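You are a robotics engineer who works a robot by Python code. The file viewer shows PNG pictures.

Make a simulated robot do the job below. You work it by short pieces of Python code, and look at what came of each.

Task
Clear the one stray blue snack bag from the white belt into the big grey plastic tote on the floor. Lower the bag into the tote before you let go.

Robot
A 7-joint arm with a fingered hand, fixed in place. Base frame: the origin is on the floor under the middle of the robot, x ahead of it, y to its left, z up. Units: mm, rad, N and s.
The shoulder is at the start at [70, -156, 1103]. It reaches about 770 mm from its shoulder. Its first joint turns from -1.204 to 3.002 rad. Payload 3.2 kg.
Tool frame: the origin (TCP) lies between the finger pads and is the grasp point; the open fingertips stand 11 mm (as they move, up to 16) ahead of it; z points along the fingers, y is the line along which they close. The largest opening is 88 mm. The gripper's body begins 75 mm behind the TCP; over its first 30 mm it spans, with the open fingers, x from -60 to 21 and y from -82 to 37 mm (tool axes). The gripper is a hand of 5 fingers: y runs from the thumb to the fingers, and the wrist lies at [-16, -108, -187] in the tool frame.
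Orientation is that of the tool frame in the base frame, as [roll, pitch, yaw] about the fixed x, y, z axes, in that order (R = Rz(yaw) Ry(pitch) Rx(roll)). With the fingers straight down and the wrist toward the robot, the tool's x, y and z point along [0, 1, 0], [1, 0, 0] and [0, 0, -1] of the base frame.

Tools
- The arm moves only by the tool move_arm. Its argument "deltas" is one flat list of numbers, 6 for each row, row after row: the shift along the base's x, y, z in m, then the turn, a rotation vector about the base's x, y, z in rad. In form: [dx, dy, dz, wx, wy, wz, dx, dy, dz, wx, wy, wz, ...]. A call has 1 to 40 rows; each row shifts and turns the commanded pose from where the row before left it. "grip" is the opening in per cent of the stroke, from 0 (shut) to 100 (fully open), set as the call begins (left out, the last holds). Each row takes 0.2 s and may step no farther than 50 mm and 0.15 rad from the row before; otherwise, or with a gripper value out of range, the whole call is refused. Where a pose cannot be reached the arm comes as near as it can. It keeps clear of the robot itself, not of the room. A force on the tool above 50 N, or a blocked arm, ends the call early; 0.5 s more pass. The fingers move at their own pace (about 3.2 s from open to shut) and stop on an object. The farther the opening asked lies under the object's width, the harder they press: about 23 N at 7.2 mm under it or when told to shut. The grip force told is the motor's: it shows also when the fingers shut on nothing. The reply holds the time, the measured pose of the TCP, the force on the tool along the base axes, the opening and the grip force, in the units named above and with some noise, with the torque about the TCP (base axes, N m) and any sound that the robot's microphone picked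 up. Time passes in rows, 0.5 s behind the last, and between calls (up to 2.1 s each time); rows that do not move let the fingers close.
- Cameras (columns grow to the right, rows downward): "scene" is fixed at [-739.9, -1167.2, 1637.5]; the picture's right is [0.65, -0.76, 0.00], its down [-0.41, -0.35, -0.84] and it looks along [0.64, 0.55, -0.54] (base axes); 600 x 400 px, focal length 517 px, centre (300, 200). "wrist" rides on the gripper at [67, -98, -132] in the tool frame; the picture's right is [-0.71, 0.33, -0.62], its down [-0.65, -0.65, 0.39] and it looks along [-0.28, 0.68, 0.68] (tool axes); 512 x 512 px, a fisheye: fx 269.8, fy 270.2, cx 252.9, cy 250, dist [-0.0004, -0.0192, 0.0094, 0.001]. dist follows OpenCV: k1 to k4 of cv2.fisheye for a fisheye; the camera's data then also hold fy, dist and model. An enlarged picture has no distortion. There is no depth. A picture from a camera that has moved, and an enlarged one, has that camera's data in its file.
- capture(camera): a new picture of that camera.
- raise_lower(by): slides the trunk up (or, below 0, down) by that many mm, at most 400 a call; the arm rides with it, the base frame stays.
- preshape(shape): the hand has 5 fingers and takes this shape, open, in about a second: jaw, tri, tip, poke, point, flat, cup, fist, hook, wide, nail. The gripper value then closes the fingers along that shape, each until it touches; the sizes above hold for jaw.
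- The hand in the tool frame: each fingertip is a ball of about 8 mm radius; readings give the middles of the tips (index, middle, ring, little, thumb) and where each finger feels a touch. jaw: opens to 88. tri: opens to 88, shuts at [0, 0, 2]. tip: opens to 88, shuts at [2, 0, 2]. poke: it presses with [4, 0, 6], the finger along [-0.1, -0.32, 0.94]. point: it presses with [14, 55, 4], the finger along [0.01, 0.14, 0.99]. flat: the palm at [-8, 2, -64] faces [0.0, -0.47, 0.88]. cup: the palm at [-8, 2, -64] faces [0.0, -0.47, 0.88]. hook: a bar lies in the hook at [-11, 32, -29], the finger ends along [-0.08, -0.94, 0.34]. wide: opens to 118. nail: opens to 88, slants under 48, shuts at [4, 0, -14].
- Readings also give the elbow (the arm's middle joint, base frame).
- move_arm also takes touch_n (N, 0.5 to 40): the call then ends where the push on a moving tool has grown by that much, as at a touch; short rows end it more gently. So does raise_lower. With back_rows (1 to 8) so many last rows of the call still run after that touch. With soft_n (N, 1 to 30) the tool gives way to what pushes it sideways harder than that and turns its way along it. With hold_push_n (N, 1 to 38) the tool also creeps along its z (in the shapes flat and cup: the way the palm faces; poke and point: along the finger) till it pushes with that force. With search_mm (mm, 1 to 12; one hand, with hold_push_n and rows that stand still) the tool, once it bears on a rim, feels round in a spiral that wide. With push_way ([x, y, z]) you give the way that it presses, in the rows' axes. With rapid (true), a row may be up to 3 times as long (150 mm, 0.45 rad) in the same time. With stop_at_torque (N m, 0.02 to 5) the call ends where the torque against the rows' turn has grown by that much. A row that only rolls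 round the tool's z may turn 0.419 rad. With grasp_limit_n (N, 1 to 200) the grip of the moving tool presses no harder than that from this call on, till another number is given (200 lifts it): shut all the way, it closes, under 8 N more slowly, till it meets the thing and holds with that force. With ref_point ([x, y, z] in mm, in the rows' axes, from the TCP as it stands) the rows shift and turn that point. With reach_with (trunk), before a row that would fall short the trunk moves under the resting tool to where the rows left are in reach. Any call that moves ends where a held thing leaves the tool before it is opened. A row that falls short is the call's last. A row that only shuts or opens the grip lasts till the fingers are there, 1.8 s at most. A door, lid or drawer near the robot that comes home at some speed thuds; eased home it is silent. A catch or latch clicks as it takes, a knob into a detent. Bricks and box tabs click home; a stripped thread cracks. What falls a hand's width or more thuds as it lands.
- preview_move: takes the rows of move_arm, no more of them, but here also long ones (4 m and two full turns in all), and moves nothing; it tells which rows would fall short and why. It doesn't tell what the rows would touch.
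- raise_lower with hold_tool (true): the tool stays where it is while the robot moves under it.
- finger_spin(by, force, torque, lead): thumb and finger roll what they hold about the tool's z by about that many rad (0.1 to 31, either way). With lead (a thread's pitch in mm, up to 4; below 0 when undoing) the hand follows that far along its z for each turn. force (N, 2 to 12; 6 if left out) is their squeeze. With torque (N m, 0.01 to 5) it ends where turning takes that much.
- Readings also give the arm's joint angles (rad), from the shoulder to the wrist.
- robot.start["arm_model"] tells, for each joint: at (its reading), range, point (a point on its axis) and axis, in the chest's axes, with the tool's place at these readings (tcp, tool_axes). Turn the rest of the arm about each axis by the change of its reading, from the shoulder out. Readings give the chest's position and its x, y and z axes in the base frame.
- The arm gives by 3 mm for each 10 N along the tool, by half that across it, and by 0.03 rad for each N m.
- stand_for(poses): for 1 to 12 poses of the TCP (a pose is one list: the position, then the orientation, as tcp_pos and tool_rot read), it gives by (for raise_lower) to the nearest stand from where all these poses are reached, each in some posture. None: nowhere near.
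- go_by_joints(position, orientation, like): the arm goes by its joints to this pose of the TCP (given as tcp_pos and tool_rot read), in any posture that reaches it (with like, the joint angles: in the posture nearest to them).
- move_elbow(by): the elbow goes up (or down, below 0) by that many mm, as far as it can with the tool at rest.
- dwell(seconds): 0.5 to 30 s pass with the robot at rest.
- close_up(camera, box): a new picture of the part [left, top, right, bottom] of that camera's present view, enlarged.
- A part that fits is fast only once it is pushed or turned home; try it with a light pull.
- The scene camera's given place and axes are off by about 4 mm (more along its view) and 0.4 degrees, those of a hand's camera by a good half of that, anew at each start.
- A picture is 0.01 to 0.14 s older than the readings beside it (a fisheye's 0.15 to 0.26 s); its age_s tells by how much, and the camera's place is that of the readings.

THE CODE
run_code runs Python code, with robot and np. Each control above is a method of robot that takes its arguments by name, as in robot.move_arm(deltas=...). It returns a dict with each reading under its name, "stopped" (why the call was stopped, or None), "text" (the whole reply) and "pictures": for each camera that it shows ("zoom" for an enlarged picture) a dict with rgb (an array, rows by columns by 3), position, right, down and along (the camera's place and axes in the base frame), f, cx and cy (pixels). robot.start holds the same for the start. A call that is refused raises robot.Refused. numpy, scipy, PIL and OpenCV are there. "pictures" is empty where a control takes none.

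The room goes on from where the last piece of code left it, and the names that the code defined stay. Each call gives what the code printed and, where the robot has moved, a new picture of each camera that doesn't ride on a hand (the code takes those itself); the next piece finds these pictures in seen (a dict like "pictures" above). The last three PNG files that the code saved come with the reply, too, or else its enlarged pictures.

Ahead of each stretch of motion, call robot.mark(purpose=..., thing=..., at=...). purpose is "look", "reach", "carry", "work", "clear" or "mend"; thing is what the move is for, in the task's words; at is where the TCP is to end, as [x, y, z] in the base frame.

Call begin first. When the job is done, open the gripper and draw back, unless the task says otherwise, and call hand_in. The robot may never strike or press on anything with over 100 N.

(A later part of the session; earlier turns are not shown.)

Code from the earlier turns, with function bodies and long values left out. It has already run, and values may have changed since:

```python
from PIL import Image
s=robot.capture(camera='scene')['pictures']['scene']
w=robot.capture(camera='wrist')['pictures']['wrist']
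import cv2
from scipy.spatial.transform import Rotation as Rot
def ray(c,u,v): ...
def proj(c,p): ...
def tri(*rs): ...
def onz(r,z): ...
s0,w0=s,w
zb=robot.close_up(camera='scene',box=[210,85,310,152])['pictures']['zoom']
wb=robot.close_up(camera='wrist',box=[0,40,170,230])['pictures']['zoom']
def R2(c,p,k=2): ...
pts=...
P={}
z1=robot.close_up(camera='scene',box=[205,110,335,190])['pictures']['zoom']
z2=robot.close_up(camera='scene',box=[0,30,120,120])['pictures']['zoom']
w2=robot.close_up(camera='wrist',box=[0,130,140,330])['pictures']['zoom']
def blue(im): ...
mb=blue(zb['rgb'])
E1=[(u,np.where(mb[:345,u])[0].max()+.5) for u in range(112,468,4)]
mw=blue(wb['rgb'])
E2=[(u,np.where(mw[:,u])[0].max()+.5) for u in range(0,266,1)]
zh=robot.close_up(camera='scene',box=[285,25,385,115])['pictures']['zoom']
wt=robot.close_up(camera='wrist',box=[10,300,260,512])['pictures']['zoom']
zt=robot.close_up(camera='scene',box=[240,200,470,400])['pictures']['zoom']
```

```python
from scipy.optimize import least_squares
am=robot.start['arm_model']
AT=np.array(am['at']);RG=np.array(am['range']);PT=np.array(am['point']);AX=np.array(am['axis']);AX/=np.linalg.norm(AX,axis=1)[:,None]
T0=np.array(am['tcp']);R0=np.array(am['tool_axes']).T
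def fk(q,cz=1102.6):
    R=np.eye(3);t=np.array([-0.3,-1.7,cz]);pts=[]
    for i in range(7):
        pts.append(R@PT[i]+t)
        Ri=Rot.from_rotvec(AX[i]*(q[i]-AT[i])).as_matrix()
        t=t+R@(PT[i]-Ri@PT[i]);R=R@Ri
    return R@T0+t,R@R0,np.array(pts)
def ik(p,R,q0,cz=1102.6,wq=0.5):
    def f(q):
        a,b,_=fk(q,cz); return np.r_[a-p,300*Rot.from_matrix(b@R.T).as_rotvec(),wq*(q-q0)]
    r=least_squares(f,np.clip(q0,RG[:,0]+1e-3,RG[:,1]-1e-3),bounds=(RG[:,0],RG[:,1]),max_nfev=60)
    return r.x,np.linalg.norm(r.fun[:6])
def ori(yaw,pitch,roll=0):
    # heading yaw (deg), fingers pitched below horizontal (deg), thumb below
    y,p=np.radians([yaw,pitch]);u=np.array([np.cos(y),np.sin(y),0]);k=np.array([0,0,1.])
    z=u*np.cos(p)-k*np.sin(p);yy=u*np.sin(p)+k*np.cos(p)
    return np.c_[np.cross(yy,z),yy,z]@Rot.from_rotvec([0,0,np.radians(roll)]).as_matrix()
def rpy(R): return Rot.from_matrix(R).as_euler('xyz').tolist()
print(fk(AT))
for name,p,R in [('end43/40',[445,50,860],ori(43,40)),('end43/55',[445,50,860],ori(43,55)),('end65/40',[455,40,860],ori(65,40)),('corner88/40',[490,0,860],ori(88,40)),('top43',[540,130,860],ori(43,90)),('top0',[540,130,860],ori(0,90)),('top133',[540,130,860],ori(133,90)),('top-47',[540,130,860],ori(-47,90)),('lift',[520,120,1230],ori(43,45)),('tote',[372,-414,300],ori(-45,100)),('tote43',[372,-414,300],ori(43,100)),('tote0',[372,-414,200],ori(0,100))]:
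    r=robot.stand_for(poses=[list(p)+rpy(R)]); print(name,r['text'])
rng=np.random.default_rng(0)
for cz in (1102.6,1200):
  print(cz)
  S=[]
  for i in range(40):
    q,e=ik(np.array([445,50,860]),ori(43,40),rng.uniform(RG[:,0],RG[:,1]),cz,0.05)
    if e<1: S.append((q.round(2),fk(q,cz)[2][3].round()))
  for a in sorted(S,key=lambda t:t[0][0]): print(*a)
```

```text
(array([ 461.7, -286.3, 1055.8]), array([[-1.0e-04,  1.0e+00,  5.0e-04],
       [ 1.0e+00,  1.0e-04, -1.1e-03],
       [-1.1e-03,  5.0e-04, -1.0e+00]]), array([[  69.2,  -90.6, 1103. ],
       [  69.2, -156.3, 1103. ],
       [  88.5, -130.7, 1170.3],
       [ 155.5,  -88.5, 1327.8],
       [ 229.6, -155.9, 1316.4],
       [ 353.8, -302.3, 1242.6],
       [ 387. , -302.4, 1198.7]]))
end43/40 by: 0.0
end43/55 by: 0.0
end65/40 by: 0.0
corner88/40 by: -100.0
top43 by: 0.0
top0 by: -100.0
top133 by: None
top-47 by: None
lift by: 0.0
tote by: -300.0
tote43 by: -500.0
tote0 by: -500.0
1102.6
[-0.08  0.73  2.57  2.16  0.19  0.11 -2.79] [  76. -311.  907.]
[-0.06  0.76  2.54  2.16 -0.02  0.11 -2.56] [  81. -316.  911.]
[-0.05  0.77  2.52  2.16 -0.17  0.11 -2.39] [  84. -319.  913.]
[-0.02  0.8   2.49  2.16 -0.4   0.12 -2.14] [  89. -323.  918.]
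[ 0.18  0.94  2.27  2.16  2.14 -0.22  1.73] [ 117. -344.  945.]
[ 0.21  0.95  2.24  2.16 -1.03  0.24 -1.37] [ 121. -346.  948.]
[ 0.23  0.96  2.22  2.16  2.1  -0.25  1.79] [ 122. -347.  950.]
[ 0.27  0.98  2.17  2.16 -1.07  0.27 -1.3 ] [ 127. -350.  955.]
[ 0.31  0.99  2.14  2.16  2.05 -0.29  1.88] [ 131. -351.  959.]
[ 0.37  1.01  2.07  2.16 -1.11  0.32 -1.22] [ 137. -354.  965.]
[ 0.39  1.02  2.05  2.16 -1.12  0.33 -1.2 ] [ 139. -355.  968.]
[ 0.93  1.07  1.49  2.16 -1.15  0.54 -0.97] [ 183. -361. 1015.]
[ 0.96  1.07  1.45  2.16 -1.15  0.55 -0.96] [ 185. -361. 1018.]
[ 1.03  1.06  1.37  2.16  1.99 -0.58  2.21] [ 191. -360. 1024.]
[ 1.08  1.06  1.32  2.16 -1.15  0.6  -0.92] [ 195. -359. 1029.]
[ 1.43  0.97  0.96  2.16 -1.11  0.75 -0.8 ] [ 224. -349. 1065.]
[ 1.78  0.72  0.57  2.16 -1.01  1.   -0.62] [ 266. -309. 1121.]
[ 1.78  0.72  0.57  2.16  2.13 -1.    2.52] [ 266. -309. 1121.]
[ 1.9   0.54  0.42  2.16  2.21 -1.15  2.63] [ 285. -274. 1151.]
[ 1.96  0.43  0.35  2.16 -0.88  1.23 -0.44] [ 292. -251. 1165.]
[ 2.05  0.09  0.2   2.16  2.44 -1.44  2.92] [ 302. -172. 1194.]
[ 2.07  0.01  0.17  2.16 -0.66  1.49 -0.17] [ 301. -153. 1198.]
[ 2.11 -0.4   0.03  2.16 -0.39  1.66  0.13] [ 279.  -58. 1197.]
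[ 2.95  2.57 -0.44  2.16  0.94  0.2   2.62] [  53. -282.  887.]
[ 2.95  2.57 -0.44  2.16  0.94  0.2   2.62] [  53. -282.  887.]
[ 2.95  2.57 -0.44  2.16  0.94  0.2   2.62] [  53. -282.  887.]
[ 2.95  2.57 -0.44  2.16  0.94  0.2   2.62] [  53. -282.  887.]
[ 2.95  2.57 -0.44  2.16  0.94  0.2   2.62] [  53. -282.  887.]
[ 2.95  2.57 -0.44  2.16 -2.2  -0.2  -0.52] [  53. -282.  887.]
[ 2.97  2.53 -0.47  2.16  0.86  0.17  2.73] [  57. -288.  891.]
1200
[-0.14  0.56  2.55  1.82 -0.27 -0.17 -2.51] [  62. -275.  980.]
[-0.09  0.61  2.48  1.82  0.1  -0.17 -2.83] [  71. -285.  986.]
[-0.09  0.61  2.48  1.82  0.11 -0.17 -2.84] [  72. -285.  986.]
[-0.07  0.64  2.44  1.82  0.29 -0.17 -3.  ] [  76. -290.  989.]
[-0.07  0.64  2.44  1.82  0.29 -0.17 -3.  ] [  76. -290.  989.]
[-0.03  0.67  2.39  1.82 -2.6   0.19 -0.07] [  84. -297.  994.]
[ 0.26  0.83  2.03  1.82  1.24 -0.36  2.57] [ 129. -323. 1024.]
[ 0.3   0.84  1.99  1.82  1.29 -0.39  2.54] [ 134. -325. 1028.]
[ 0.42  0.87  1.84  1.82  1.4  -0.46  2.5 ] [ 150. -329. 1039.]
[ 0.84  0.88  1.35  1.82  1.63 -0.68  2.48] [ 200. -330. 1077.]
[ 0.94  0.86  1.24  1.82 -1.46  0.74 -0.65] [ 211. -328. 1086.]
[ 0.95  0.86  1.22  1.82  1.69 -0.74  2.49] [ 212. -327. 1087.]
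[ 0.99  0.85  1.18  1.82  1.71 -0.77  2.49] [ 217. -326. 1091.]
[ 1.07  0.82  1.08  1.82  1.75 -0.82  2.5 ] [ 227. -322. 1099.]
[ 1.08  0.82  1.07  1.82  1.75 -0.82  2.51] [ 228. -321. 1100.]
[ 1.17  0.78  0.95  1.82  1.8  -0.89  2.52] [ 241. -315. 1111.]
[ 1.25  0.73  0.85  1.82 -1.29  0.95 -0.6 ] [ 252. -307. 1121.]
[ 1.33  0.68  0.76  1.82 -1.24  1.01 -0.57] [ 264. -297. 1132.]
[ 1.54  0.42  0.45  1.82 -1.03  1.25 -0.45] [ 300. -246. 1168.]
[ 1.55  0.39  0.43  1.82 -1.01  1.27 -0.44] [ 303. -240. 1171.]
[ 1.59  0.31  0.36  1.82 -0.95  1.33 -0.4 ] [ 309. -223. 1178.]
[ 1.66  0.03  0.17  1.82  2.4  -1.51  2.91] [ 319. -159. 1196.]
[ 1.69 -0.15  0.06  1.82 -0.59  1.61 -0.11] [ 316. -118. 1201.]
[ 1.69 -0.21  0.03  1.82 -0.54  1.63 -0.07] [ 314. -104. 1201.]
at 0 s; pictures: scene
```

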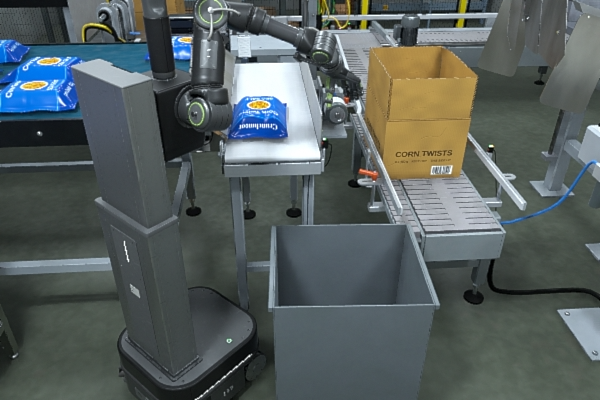

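```python
U=np.array([np.cos(np.radians(42.5)),np.sin(np.radians(42.5)),0]);V=np.array([-U[1],U[0],0]);K=np.array([0,0,1.])
E=np.array([419.,26.,0])
Rg=ori(42.5,38)
pre=E-25*U+890*K
def uvz(p): return np.array([(p-E)@U,(p-E)@V,p[2]]).round()
print('wall corner',uvz(np.array([528,-172,953])),'plate',uvz(np.array([480,-208,803])),'start',uvz(np.array(robot.start['tcp_pos'])))
for z in (830,850,870): print('bracket',uvz(onz(R2(z1,(157,315)),z)))
for like in ([1.08,1.06,1.32,2.16,-1.15,.6,-.92],[1.43,.97,.96,2.16,-1.11,.75,-.8],[1.8,.72,.57,2.16,-1.01,1,-.62],[2.2,.72,.3,2.16,-1.01,1,-.62]):
    q,e=ik(pre,Rg,np.array(like));print(q.round(2),e,fk(q)[2][3].round())
    for t in np.linspace(0,1,9):
        p,R,pp=fk(AT+(q-AT)*t);print('  ',uvz(p),'wrist',uvz(pp[5]),'elbow',pp[3].round(),'z',R[:,2].round(2))
def cur(r): return np.array(r['tcp_pos'],float),Rot.from_euler('xyz',r['tool_rot']).as_matrix()
def rows(poses):
    out=[]
    for (p,R),(p2,R2_) in zip(poses[:-1],poses[1:]):
        out+=list((p2-p)/1000)+list(Rot.from_matrix(R2_@R.T).as_rotvec())
    return [float(x) for x in out]
print(robot.preview_move(deltas=rows([cur(robot.start),(pre,Rg),(E+38*U+855*K,Rg)]))['text'])
```

```text
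wall corner [ -53. -220.  953.] plate [-113. -214.  803.] start [-178. -261. 1056.]
bracket [  6. 131. 830.]
bracket [-35. 126. 850.]
bracket [-76. 120. 870.]
[ 1.07  1.34  1.29  2.39 -1.33  0.6  -0.82] 0.0009634984286875845 [ 138. -392. 1057.]
   [-180. -259. 1056.] wrist [-270. -198. 1243.] elbow [ 156.  -88. 1328.] z [ 0. -0. -1.]
   [-142. -180.  909.] wrist [-231. -202. 1105.] elbow [ 211. -135. 1308.] z [-0.23  0.12 -0.97]
   [-120.  -65.  820.] wrist [-212. -157.  993.] elbow [ 254. -181. 1270.] z [-0.36  0.26 -0.89]
   [-101.   46.  791.] wrist [-205.  -90.  922.] elbow [ 280. -225. 1219.] z [-0.4   0.44 -0.8 ]
   [-75. 125. 808.] wrist [-202.  -29.  892.] elbow [ 285. -268. 1164.] z [-0.34  0.62 -0.7 ]
   [-44. 153. 844.] wrist [-200.   10.  889.] elbow [ 268. -307. 1113.] z [-0.18  0.77 -0.61]
   [-18. 132. 876.] wrist [-203.   21.  898.] elbow [ 234. -342. 1075.] z [ 0.07  0.82 -0.56]
   [ -9.  74. 891.] wrist [-215.    9.  909.] elbow [ 188. -371. 1055.] z [ 0.35  0.74 -0.57]
   [-25.   0. 890.] wrist [-239.  -16.  920.] elbow [ 138. -392. 1057.] z [ 0.58  0.53 -0.62]
[ 1.46  1.29  0.89  2.39 -1.3   0.69 -0.78] 0.0009877599052876662 [ 157. -389. 1076.]
   [-180. -259. 1056.] wrist [-270. -198. 1243.] elbow [ 156.  -88. 1328.] z [ 0. -0. -1.]
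   [-148. -198.  933.] wrist [-244. -207. 1126.] elbow [ 200. -134. 1315.] z [-0.17  0.11 -0.98]
   [-126. -111.  850.] wrist [-229. -179. 1027.] elbow [ 236. -180. 1287.] z [-0.26  0.25 -0.93]
   [-105.  -21.  811.] wrist [-223. -130.  956.] elbow [ 261. -225. 1249.] z [-0.28  0.4  -0.87]
   [-81.  50. 808.] wrist [-219.  -78.  916.] elbow [ 270. -267. 1204.] z [-0.22  0.56 -0.8 ]
   [-55.  88. 829.] wrist [-217.  -36.  901.] elbow [ 262. -306. 1159.] z [-0.09  0.69 -0.72]
   [-32.  89. 856.] wrist [-218.  -12.  901.] elbow [ 239. -340. 1119.] z [ 0.12  0.74 -0.66]
   [-19.  56. 878.] wrist [-224.   -7.  910.] elbow [ 202. -368. 1090.] z [ 0.36  0.7  -0.62]
   [-25.   0. 890.] wrist [-239.  -16.  920.] elbow [ 157. -389. 1076.] z [ 0.58  0.53 -0.62]
[ 1.99  0.94  0.32  2.39 -1.17  1.02 -0.63] 0.0011844763952193588 [ 220. -352. 1142.]
   [-180. -259. 1056.] wrist [-270. -198. 1243.] elbow [ 156.  -88. 1328.] z [ 0. -0. -1.]
   [-155. -217.  970.] wrist [-258. -208. 1160.] elbow [ 184. -125. 1323.] z [-0.09  0.1  -0.99]
   [-132. -162.  907.] wrist [-251. -198. 1084.] elbow [ 210. -162. 1310.] z [-0.13  0.22 -0.97]
   [-111. -104.  867.] wrist [-246. -173. 1021.] elbow [ 230. -199. 1289.] z [-0.11  0.35 -0.93]
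   [-90. -51. 848.] wrist [-243. -138.  973.] elbow [ 245. -234. 1263.] z [-0.04  0.47 -0.88]
   [-68. -11. 847.] wrist [-241. -101.  941.] elbow [ 251. -268. 1234.] z [ 0.07  0.58 -0.81]
   [-49.  12. 858.] wrist [-240.  -65.  923.] elbow [ 249. -299. 1202.] z [ 0.23  0.64 -0.74]
   [-33.  15. 874.] wrist [-238.  -37.  918.] elbow [ 238. -328. 1171.] z [ 0.41  0.62 -0.67]
   [-25.   0. 890.] wrist [-239.  -16.  920.] elbow [ 220. -352. 1142.] z [ 0.58  0.53 -0.62]
[ 2.06  0.79  0.24  2.39 -1.12  1.14 -0.57] 0.0003904707749841024 [ 240. -328. 1164.]
   [-180. -259. 1056.] wrist [-270. -198. 1243.] elbow [ 156.  -88. 1328.] z [ 0. -0. -1.]
   [-154. -218.  977.] wrist [-259. -207. 1166.] elbow [ 182. -121. 1323.] z [-0.08  0.1  -0.99]
   [-131. -166.  919.] wrist [-251. -199. 1095.] elbow [ 206. -153. 1312.] z [-0.11  0.22 -0.97]
   [-109. -112.  881.] wrist [-246. -177. 1035.] elbow [ 226. -185. 1295.] z [-0.09  0.34 -0.94]
   [-88. -62. 862.] wrist [-244. -145.  987.] elbow [ 242. -217. 1273.] z [-0.02  0.47 -0.88]
   [-67. -23. 858.] wrist [-242. -110.  952.] elbow [ 252. -248. 1248.] z [ 0.09  0.57 -0.82]
   [-49.   1. 865.] wrist [-241.  -74.  931.] elbow [ 255. -277. 1220.] z [ 0.24  0.63 -0.74]
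   [-34.   8. 877.] wrist [-239.  -42.  921.] elbow [ 251. -304. 1192.] z [ 0.41  0.62 -0.67]
   [-25.  -0. 890.] wrist [-239.  -16.  920.] elbow [ 240. -328. 1164.] z [ 0.58  0.53 -0.62]
would fall short: row 1, 2 (row 1: the arm would meet the robot's body; short by 297.0 mm and 0.995 rad; another posture of the arm reaches the last pose; with reach_with the robot looks for a place from which the rows are in reach)
fingertips at the last pose, as now bent (base frame): [[462.0, 80.0, 895.0], [478.0, 69.0, 894.0], [487.0, 53.0, 896.0], [486.0, 28.0, 904.0], [423.0, 32.0, 812.0]]
at 0 s; pictures: scene
```

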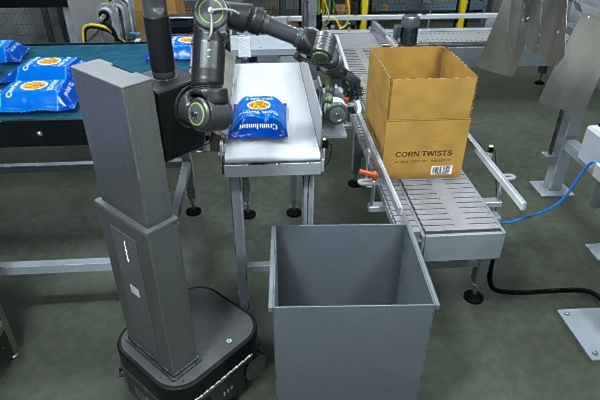

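```python
def P3(s,v,z): return E+s*U+v*V+z*K
HP=np.array([[9,50,-1],[-10,52,3],[-28,51,-1],[-45,47,-20],[0,-53,2],[15,55,-40],[-52,55,-40],[15,35,-75],[-52,35,-75],[67,-98,-132],[0,-53,-50]],float)
def boxd(p,lo,hi): return np.linalg.norm(np.maximum(0,np.maximum(np.array(lo)-p,p-np.array(hi))))
OB={'wall':([-56,-226,800],[900,-205,957]),'sensor':([-95,-250,840],[-65,-215,880]),'belt':([-118,-220,700],[900,135,818]),'bag':([0,-108,815],[375,108,850]),'bag2':([50,-90,815],[330,90,893]),'lwall':([-56,112,800],[900,130,957]),'brk':([-110,118,800],[-50,135,875])}
def clear(p,R): 
    pts=[uvz(p+R@h) for h in HP]
    return {k:round(min(boxd(x,*b) for x in pts)-9) for k,b in OB.items()}
for via,Rv in [(P3(-30,-65,950),Rg),(P3(-45,-85,965),Rg),(P3(-50,-75,960),ori(48,38)),(P3(-55,-90,985),ori(48,40))]:
    q,e=ik(via,Rv,np.array([1.8,1.0,.5,2.3,-1.2,1,-.62]));print(uvz(via),q.round(2),round(e,2),fk(q)[2][3].round())
    cs=[clear(*fk(AT+(q-AT)*t)[:2]) for t in np.linspace(0,1,41)]
    print({k:min(c[k] for c in cs) for k in OB}, min(fk(AT+(q-AT)*t)[0][2] for t in np.linspace(0,1,41)))
    print(robot.stand_for(poses=[list(via)+rpy(Rv)])['text'])
```

```text
[-30. -65. 950.] [ 2.    1.54  0.64  2.39 -1.46  0.37 -0.45] 0.0 [ 101. -404. 1093.]
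{'wall': 13, 'sensor': -1, 'belt': -1, 'bag': 3, 'bag2': 28, 'lwall': 95, 'brk': 105} 840.7085077142963
by: 0.0
[-45. -85. 965.] [ 1.86  1.67  0.86  2.39 -1.79  0.25 -0.11] 0.01 [  71. -406. 1085.]
{'wall': 21, 'sensor': -4, 'belt': -2, 'bag': 0, 'bag2': 26, 'lwall': 69, 'brk': 80} 834.1191471042484
by: 0.0
[-50. -75. 960.] [ 1.73  1.66  0.98  2.35 -2.24  0.3   0.33] 0.01 [  72. -406. 1088.]
{'wall': 30, 'sensor': 0, 'belt': -9, 'bag': 3, 'bag2': 31, 'lwall': 34, 'brk': 52} 826.7275211687303
by: 0.0
[-55. -90. 985.] [ 1.44  1.71  1.38  2.35 -2.54  0.25  0.73] 0.02 [  63. -406. 1099.]
{'wall': 28, 'sensor': 4, 'belt': -9, 'bag': 0, 'bag2': 27, 'lwall': -9, 'brk': 6} 821.1306993771618
by: 0.0
at 0 s; pictures: scene
```

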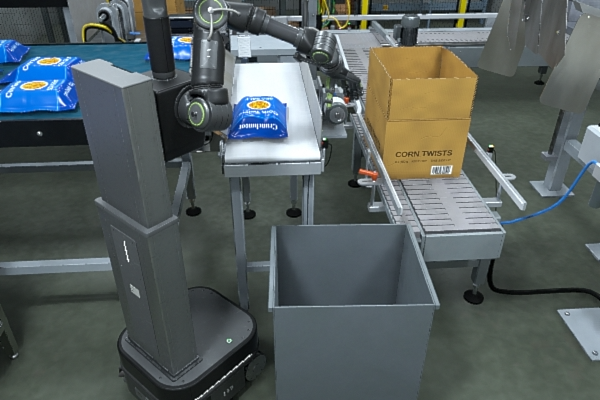

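```python
def ik2(p,R,q0,j,val,cz=1102.6):
    idx=[i for i in range(7) if i!=j]
    def mk(x):
        q=np.zeros(7);q[idx]=x;q[j]=val;return q
    def f(x):
        a,b,_=fk(mk(x),cz); return np.r_[a-p,300*Rot.from_matrix(b@R.T).as_rotvec()]
    r=least_squares(f,np.clip(q0,RG[:,0]+1e-3,RG[:,1]-1e-3)[idx],bounds=(RG[idx,0],RG[idx,1]),max_nfev=80)
    return mk(r.x),np.linalg.norm(r.fun)
for via,Rv in [(P3(-30,-65,950),Rg),(P3(-30,-40,930),ori(45,42)),(P3(-40,-70,975),ori(48,40))]:
  print(uvz(via))
  for v2 in (0,0.3,0.6,0.9,1.2):
    q,e=ik2(via,Rv,np.array([2.1,1.0,.2,2.3,-1.2,1,-.5]),1,v2)
    F=[fk(AT+(q-AT)*t) for t in np.linspace(0,1,31)]
    cs=[clear(*f[:2]) for f in F]
    print(q.round(2),round(e,1),fk(q)[2][3].round(),{k:min(c[k] for c in cs) for k in OB}, round(min(f[0][2] for f in F)))
st=cur(robot.start)
for name,mid in [('A',[(P3(-100,-200,1020),ori(30,45))]),('B',[(P3(-130,-250,1040),ori(5,40)),(P3(-60,-100,980),ori(35,38))]),('C',[(P3(-130,-230,1000),ori(45,80)),(P3(-70,-100,960),ori(45,50))]),('D',[(P3(-120,-240,1030),ori(42,38))]),('E',[(P3(-160,-200,960),ori(20,60))])]:
    print(name,robot.preview_move(deltas=rows([st]+mid+[(pre,Rg),(E+38*U+855*K,Rg)]))['text'].split('\n')[0])
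```

```text
[-30. -65. 950.]
[ 2.46  0.   -0.17  2.39 -0.87  1.58  0.13] 0.0 [ 248. -161. 1278.] {'wall': 9, 'sensor': 84, 'belt': 80, 'bag': 74, 'bag2': 88, 'lwall': 162, 'brk': 155} 948
[ 2.5   0.3  -0.12  2.39 -1.02  1.37 -0.03] 0.0 [ 233. -233. 1276.] {'wall': 3, 'sensor': 73, 'belt': 77, 'bag': 74, 'bag2': 84, 'lwall': 162, 'brk': 155} 938
[ 2.53  0.6  -0.07  2.39 -1.15  1.15 -0.15] 0.0 [ 209. -298. 1254.] {'wall': 4, 'sensor': 59, 'belt': 68, 'bag': 74, 'bag2': 80, 'lwall': 162, 'brk': 155} 925
[ 2.55  0.9  -0.03  2.39 -1.26  0.91 -0.26] 0.0 [ 178. -351. 1216.] {'wall': 3, 'sensor': 44, 'belt': 55, 'bag': 74, 'bag2': 74, 'lwall': 162, 'brk': 155} 910
[ 2.56  1.2   0.02  2.39 -1.36  0.66 -0.36] 0.0 [ 143. -388. 1163.] {'wall': 6, 'sensor': 26, 'belt': 40, 'bag': 63, 'bag2': 67, 'lwall': 161, 'brk': 155} 893
[-30. -40. 930.]
[ 2.44  0.   -0.11  2.41 -0.88  1.52  0.07] 0.0 [ 250. -159. 1276.] {'wall': 4, 'sensor': 77, 'belt': 62, 'bag': 66, 'bag2': 72, 'lwall': 133, 'brk': 139} 930
[ 2.47  0.3  -0.07  2.41 -1.02  1.31 -0.08] 0.0 [ 238. -231. 1271.] {'wall': 4, 'sensor': 64, 'belt': 61, 'bag': 66, 'bag2': 69, 'lwall': 133, 'brk': 139} 922
[ 2.49  0.6  -0.02  2.41 -1.13  1.08 -0.21] 0.0 [ 216. -297. 1248.] {'wall': 0, 'sensor': 50, 'belt': 51, 'bag': 66, 'bag2': 65, 'lwall': 133, 'brk': 139} 908
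[ 2.48  0.9   0.03  2.41 -1.22  0.85 -0.33] 0.0 [ 186. -350. 1209.] {'wall': 6, 'sensor': 33, 'belt': 38, 'bag': 59, 'bag2': 60, 'lwall': 133, 'brk': 139} 892
[ 2.44  1.2   0.12  2.41 -1.3   0.6  -0.45] 0.0 [ 150. -387. 1157.] {'wall': 10, 'sensor': 15, 'belt': 22, 'bag': 42, 'bag2': 53, 'lwall': 132, 'brk': 139} 873
[-40. -70. 975.]
[ 2.58  0.   -0.25  2.38 -1.05  1.53  0.26] 0.0 [ 224. -163. 1299.] {'wall': 18, 'sensor': 94, 'belt': 105, 'bag': 101, 'bag2': 108, 'lwall': 170, 'brk': 191} 965
[ 2.65  0.3  -0.21  2.38 -1.21  1.29  0.14] 0.0 [ 204. -235. 1298.] {'wall': 11, 'sensor': 84, 'belt': 99, 'bag': 101, 'bag2': 107, 'lwall': 170, 'brk': 191} 956
[ 2.72  0.6  -0.17  2.38 -1.34  1.04  0.06] 0.0 [ 178. -300. 1276.] {'wall': 8, 'sensor': 72, 'belt': 90, 'bag': 101, 'bag2': 103, 'lwall': 170, 'brk': 191} 945
[ 2.79  0.9  -0.16  2.38 -1.48  0.78  0.01] 0.0 [ 148. -354. 1235.] {'wall': 9, 'sensor': 59, 'belt': 80, 'bag': 101, 'bag2': 100, 'lwall': 170, 'brk': 191} 932
[ 2.9   1.2  -0.2   2.38 -1.65  0.52  0.  ] 0.0 [ 116. -390. 1179.] {'wall': 13, 'sensor': 48, 'belt': 71, 'bag': 101, 'bag2': 99, 'lwall': 170, 'brk': 191} 922
A every row is in reach
B every row is in reach
C every row is in reach
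D every row is in reach
E would fall short: row 2 (row 2: joint 4 at its end (1 is at the shoulder); short by 179.0 mm and 0.384 rad; another posture of the arm reaches the last pose; with reach_with the robot looks for a place from which the rows are in reach)
at 0 s; pictures: scene
```

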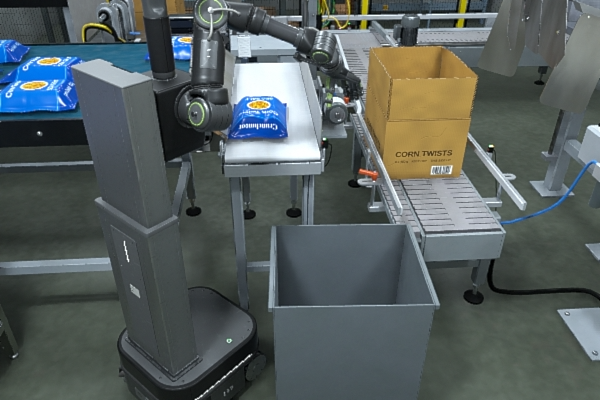

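```python
from scipy.interpolate import PchipInterpolator
from scipy.spatial.transform import RotationSpline
def path(way,step=30,astep=0.1,ease=True):
    ps=np.array([w[0] for w in way],float);Rs=Rot.from_matrix([w[1] for w in way])
    seg=[max(np.linalg.norm(ps[i+1]-ps[i])/step,(Rs[i+1]*Rs[i].inv()).magnitude()/astep,1e-3) for i in range(len(way)-1)]
    t=np.r_[0,np.cumsum(seg)];fp=PchipInterpolator(t,ps)
    rv=(Rs*Rs[0].inv()).as_rotvec();fr=PchipInterpolator(t,rv)
    n=int(np.ceil(t[-1]))+(2 if ease else 0);wt=np.ones(n)
    if ease and n>=4: wt[[0,-1]]=.35;wt[[1,-2]]=.7
    tt=np.r_[0,np.cumsum(wt)]/wt.sum()*t[-1]
    return [(fp(x),(Rot.from_rotvec(fr(x))*Rs[0]).as_matrix()) for x in tt]
pre=P3(-25,0,875)
pp=path([st,(P3(-105,-195,1020),ori(30,47)),(pre,Rg)],28,0.11)
cs=[clear(*x) for x in pp];mc={k:min(c[k] for c in cs) for k in OB};print(len(pp),mc)
pv=robot.preview_move(deltas=rows(pp+[(P3(38,0,855),Rg)]))['text'];print(pv)
if pv.startswith('every row') and mc['wall']>25:
    robot.mark(purpose='reach',thing='blue snack bag',at=P3(38,0,853).tolist())
    r=robot.move_arm(deltas=rows(pp),grip=60);print(r['text'])
    w1=robot.capture(camera='wrist')['pictures']['wrist']
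    Image.fromarray(w1['rgb']).resize((1024,1024),Image.LANCZOS).save('wrist.png')
    z3=robot.close_up(camera='scene',box=[190,80,340,180])['pictures']['zoom']
    Image.fromarray(z3['rgb']).resize((1200,800),Image.LANCZOS).save('z.png')
```

```text
21 {'wall': 62, 'sensor': 90, 'belt': 5, 'bag': 47, 'bag2': 37, 'lwall': 88, 'brk': 85}
every row is in reach
fingertips at the last pose, as now bent (base frame): [[461.0, 80.0, 895.0], [477.0, 69.0, 894.0], [487.0, 53.0, 896.0], [486.0, 28.0, 904.0], [422.0, 32.0, 812.0]]
time: 4.5
tcp_pos: [398.8, 9.7, 874.6]
tool_rot: [2.231, 0.005, 2.307]
contact_force: [-0.6, -1.0, 1.9]
ft_torque: [-0.06, 0.03, 0.02]
grip_width: 53.6
gripper_force: 0.0
shape: jaw
fingertips: [[9.3, 32.9, 2.8], [-10.2, 34.4, 3.8], [-28.1, 34.6, -0.2], [-44.8, 34.1, -13.6], [-0.5, -31.3, 1.9]]
touch: [-, -, -, -, [3.7, -35.7, 12.1]]
joint angles: [2.101, 0.052, 0.049, 2.353, -0.759, 1.691, -0.229]
elbow: [295.7, -166.4, 1207.0]
joints allow a turn about the tool's z of: [5.411, -0.873]
trunk travel left (down, up): [-729.0, 111.0]
chest position: [-0.5, -1.6, 1102.5]
chest axes: [[1.0, -0.0001, -0.0003], [0.0001, 1.0, 0.001], [0.0003, -0.001, 1.0]]
at 4 s; pictures: scene, wrist.png, z.png
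```

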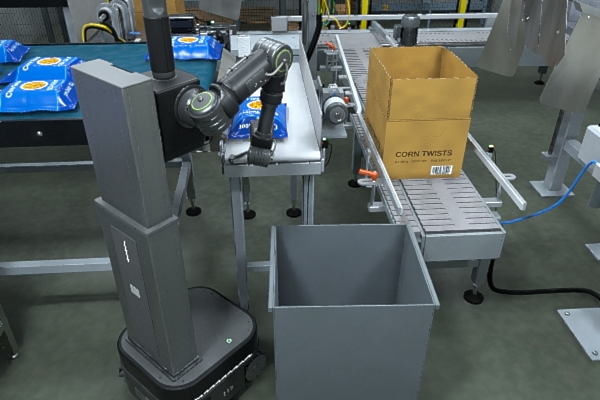

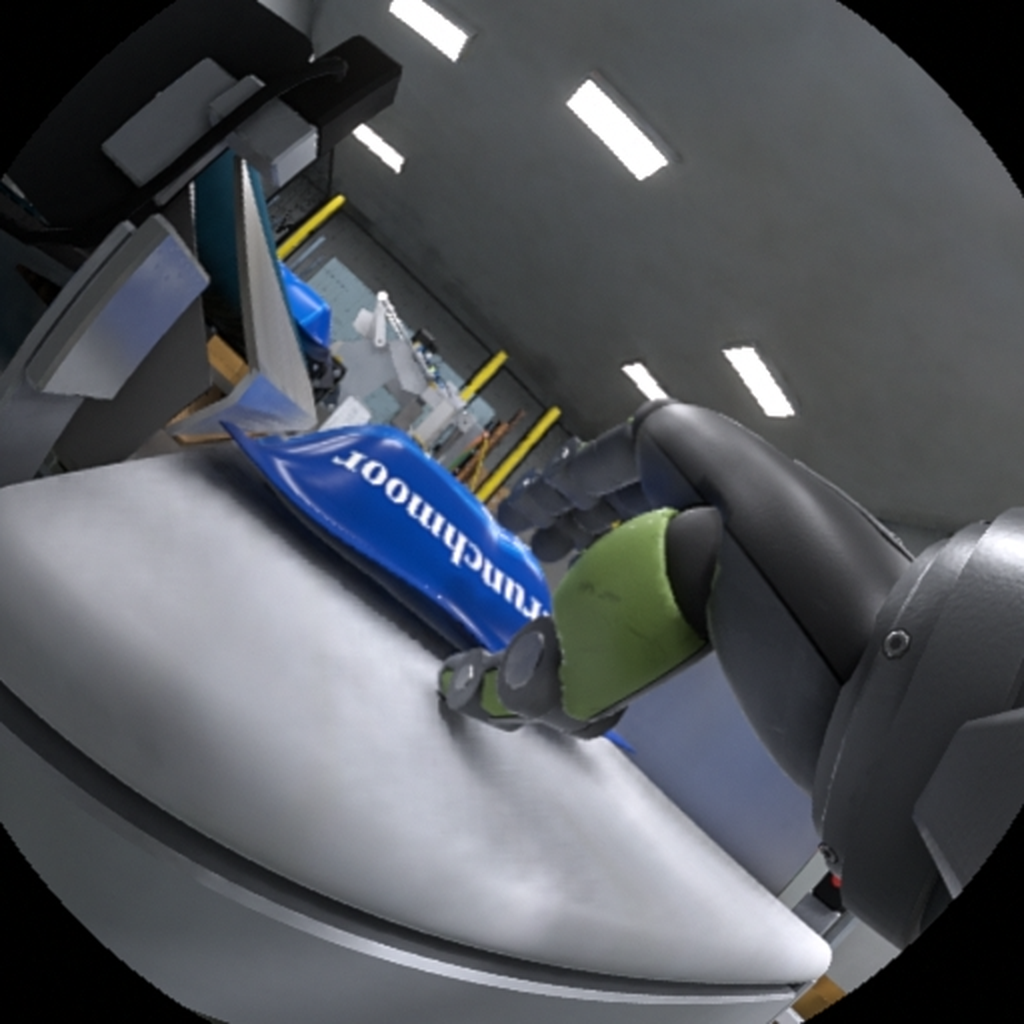

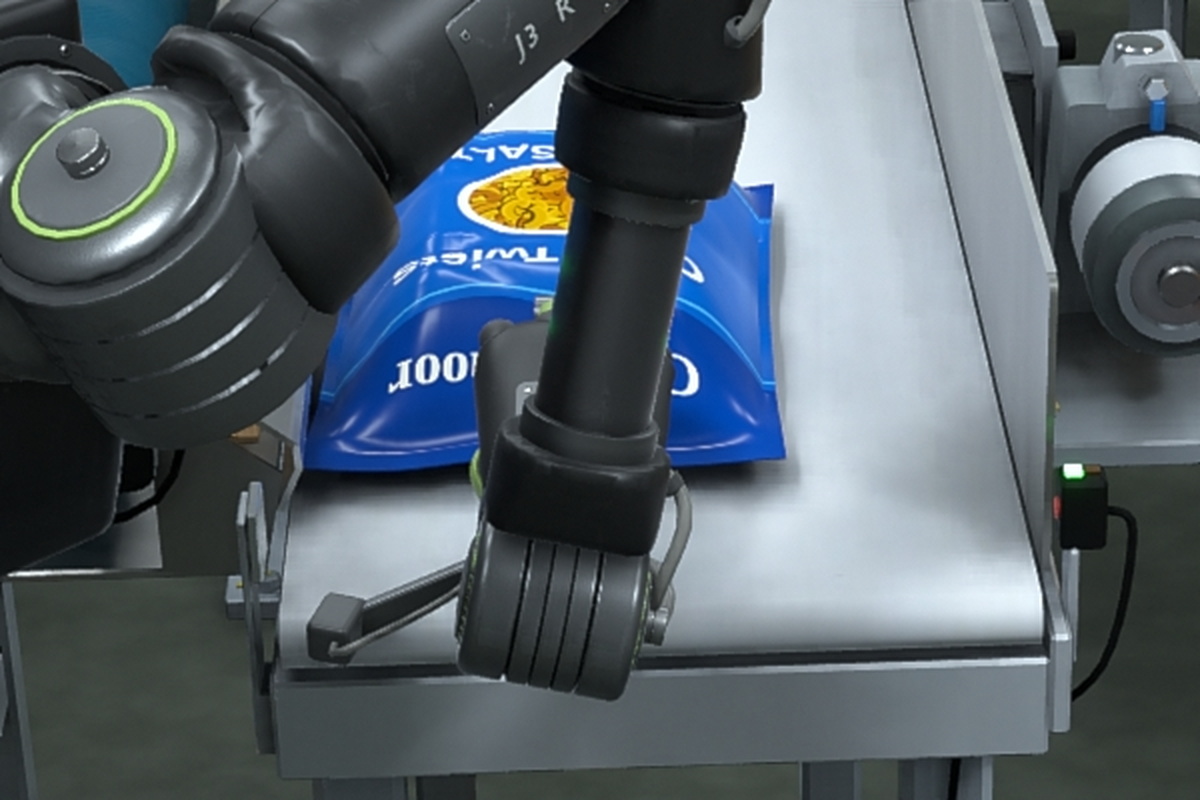

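```python
p,R=cur(r);print('touch',uvz(p+R@np.array([3.7,-35.7,12.1])),'cam',uvz(w1['position']))
w3=robot.close_up(camera='wrist',box=[95,190,330,400])['pictures']['zoom']
print({k:v for k,v in w3.items() if k!='rgb'})
def level(c,target,f,size=(1200,800)):
    a=np.array(target,float)-c['position'];a/=np.linalg.norm(a);ri=np.cross(a,K);ri/=np.linalg.norm(ri);d=np.cross(a,ri)
    uu,vv=np.meshgrid(np.arange(size[0]),np.arange(size[1]));cx,cy=size[0]/2,size[1]/2
    D=((uu-cx)/f)[...,None]*ri+((vv-cy)/f)[...,None]*d+a
    x,y,z=D@c['right'],D@c['down'],D@c['along']
    if c.get('model')=='fisheye':
        rr=np.hypot(x,y)+1e-9;t=np.arctan2(rr,z);k=c['dist'];td=t*(1+k[0]*t**2+k[1]*t**4+k[2]*t**6+k[3]*t**8)
        mx,my=c['cx']+c['f']*td*x/rr,c['cy']+c['fy']*td*y/rr
    else:
        z=np.maximum(z,1e-3);mx,my=c['cx']+c['f']*x/z,c['cy']+c['f']*y/z
    return dict(rgb=cv2.remap(c['rgb'],mx.astype('f4'),my.astype('f4'),cv2.INTER_CUBIC),position=c['position'],right=ri,down=d,along=a,f=f,cx=cx,cy=cy)
L=level(w3,P3(0,20,850),900);Image.fromarray(L['rgb']).save('L.png')
w4=robot.close_up(camera='wrist',box=[170,270,280,380])['pictures']['zoom']
L2=level(w4,P3(-10,10,845),2400);Image.fromarray((255*(L2['rgb']/255.)**.6).astype('u1')).save('L2.png')
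for v in (-105,-50,0,50,100): print(v,proj(L,P3(0,v,843)).round(),proj(L2,P3(0,v,843)).round())
```

```text
touch [-38.   5. 839.] cam [-190.   69.  879.]
{'position': array([232.4, -51.4, 878.7]), 'right': array([ 0.26  , -0.7169,  0.6469]), 'down': array([ 0.3672, -0.5463, -0.7528]), 'along': array([0.8931, 0.4332, 0.1212]), 'f': 467.5, 'cx': 357.1, 'cy': 146.5, 'age_s': 0.243}
-105 [1073.  409.] [1674.  340.]
-50 [882. 418.] [1187.  368.]
0 [685. 427.] [675. 397.]
50 [464. 438.] [ 80. 431.]
100 [211. 449.] [-620.  472.]
at 4 s; pictures: L.png, L2.png
```

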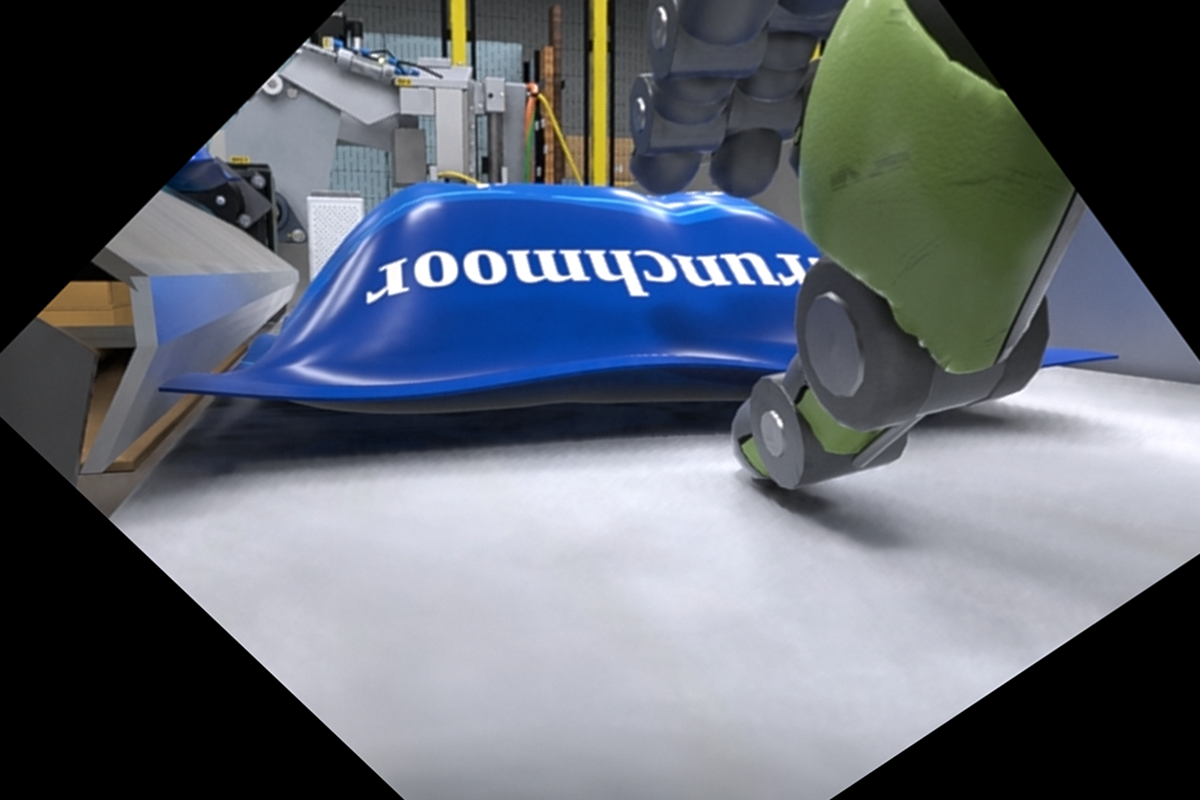

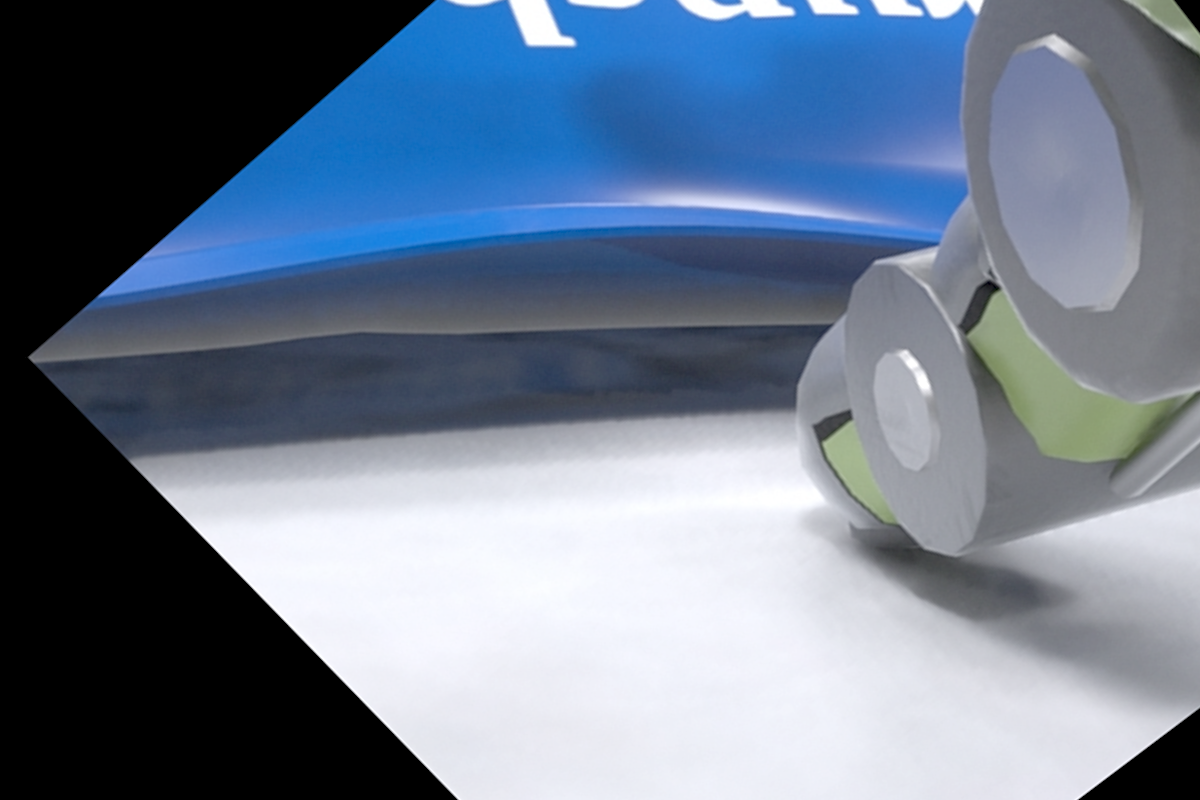

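```python
for n,l,a,b in [('near right',(1118,356),(937,625),(534,963)),('near left',(160,389),(216,637),None),('h top',(641,296),(573,523),(141,804)),('r',(369,301),(345,527),None),('wave dip',(683,213),(655,396),(262,716))]:
    rl=ray(L,*l);ra=R2(zb,a)
    t=tri(rl,ra);print(n,'L+scene',uvz(t[0]),t[1])
    if b:
        t=tri(rl,R2(wb,b));print('    L+w0',uvz(t[0]),t[1]);t=tri(rl,ra,R2(wb,b));print('    all',uvz(t[0]),t[1])
def ons(rr,s):
    o,d=rr;return o+d*(s-(o-E)@U)/(d@U)
for s_ in (-20,-10,0):
    print(s_,[ (uvz(ons(ray(L2,*x),s_))) for x in [(400,256),(550,241),(700,236),(850,239),(930,242)]])
for i,t in enumerate(r['fingertips']): print(i,uvz(p+R@np.array(t)),proj(L,p+R@np.array(t)).round(),proj(L2,p+R@np.array(t)).round())
print(proj(L2,p+R@np.array([3.7,-35.7,12.1])))
print('bracket',[ (uvz(t[0]),t[1]) for t in [tri(R2(w1,(163,215)),R2(z3,(262,520))),tri(R2(w1,(210,280)),R2(z3,(262,484)))]])
print('lwall',[ (uvz(t[0]),t[1]) for t in [tri(ray(L,157,345),R2(z3,(303,472)))]])
```

```text
near right L+scene [ -18. -102.  855.] [3.5, 3.5]
    L+w0 [  -9. -109.  857.] [0.6, 0.6]
    all [ -11. -106.  854.] [3.7, 6.0, 3.6]
near left L+scene [-34. 103. 859.] [1.8, 1.8]
h top L+scene [ 16.   5. 871.] [1.6, 1.6]
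    L+w0 [ 34.  -1. 871.] [1.2, 1.2]
    all [ 32.   1. 868.] [3.8, 5.7, 3.2]
r L+scene [ 11.  69. 872.] [0.8, 0.8]
wave dip L+scene [ 56. -20. 894.] [1.1, 1.1]
    L+w0 [ 73. -26. 894.] [1.7, 1.7]
    all [ 71. -24. 892.] [3.6, 6.3, 4.4]
-20 [array([-20.,  29., 858.]), array([-20.,  17., 859.]), array([-20.,   5., 859.]), array([-20.,  -7., 858.]), array([-20., -14., 858.])]
-10 [array([-10.,  26., 857.]), array([-10.,  14., 858.]), array([-10.,   2., 858.]), array([-10., -12., 857.]), array([-10., -19., 857.])]
0 [array([  0.,  24., 856.]), array([  0.,  11., 857.]), array([  0.,  -2., 857.]), array([  0., -16., 856.]), array([  0., -24., 855.])]
0 [ -3.  11. 899.] [646. 172.] [ 563. -287.]
1 [ -2.  -9. 899.] [729. 172.] [ 785. -286.]
2 [ -5. -26. 902.] [811. 160.] [1001. -316.]
3 [-16. -43. 910.] [909. 118.] [1255. -427.]
4 [-44.   1. 849.] [763. 437.] [879. 421.]
[790.10007938 547.97245451]
bracket [(array([-128.,  109.,  882.]), [3.0, 3.0]), (array([-95., 112., 882.]), [3.5, 3.5])]
lwall [(array([-57., 100., 868.]), [2.8, 2.8])]
at 4 s; pictures: none, as the robot has not moved
```

```python
cmd=(pre,Rg)
def go(way,step=30,astep=0.1,tail=0,**kw):
    global cmd,r
    pp=path([cmd]+way,step,astep)
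    r=robot.move_arm(deltas=rows(pp)+[0.]*6*tail,**kw);print(r['text'])
    cmd=way[-1] if not r['stopped'] else cur(r)
    return r
def look(target=None,box=(190,80,340,180),f=700):
    global wl,zl
    wl=robot.capture(camera='wrist')['pictures']['wrist']
    Image.fromarray(wl['rgb']).resize((1024,1024),Image.LANCZOS).save('wrist.png')
    if target is not None:
        wz=robot.close_up(camera='wrist',box=[80,170,350,430])['pictures']['zoom']
        Image.fromarray(level(wz,target,f)['rgb']).save('L.png')
    zl=robot.close_up(camera='scene',box=list(box))['pictures']['zoom']
    Image.fromarray(zl['rgb']).resize((1200,800),Image.LANCZOS).save('z.png')
robot.mark(purpose='reach',thing='blue snack bag',at=P3(32,0,875.8).tolist())
go([(P3(32,0,875.8),Rg)],step=12)
look(P3(10,20,865))
```

```text
time: 6.3
tcp_pos: [438.6, 47.8, 878.9]
tool_rot: [2.233, 0.001, 2.31]
contact_force: [-3.1, -1.8, 7.2]
ft_torque: [-0.12, 0.19, 0.01]
grip_width: 56.3
gripper_force: 0.3
shape: jaw
fingertips: [[9.3, 32.9, 2.8], [-10.2, 34.4, 3.8], [-28.1, 34.6, -0.2], [-44.8, 34.1, -13.6], [0.2, -34.0, 2.5]]
touch: [-, -, -, -, [3.9, -39.1, 12.4]]
joint angles: [2.114, 0.023, 0.178, 2.215, -0.651, 1.525, -0.188]
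elbow: [294.7, -155.2, 1206.8]
joints allow a turn about the tool's z of: [6.283, -1.047]
trunk travel left (down, up): [-729.0, 111.0]
chest position: [0.3, -1.7, 1102.5]
chest axes: [[1.0, -0.0001, 0.0008], [0.0001, 1.0, 0.0013], [-0.0008, -0.0013, 1.0]]
at 8 s; pictures: scene, wrist.png, L.png, z.png
```

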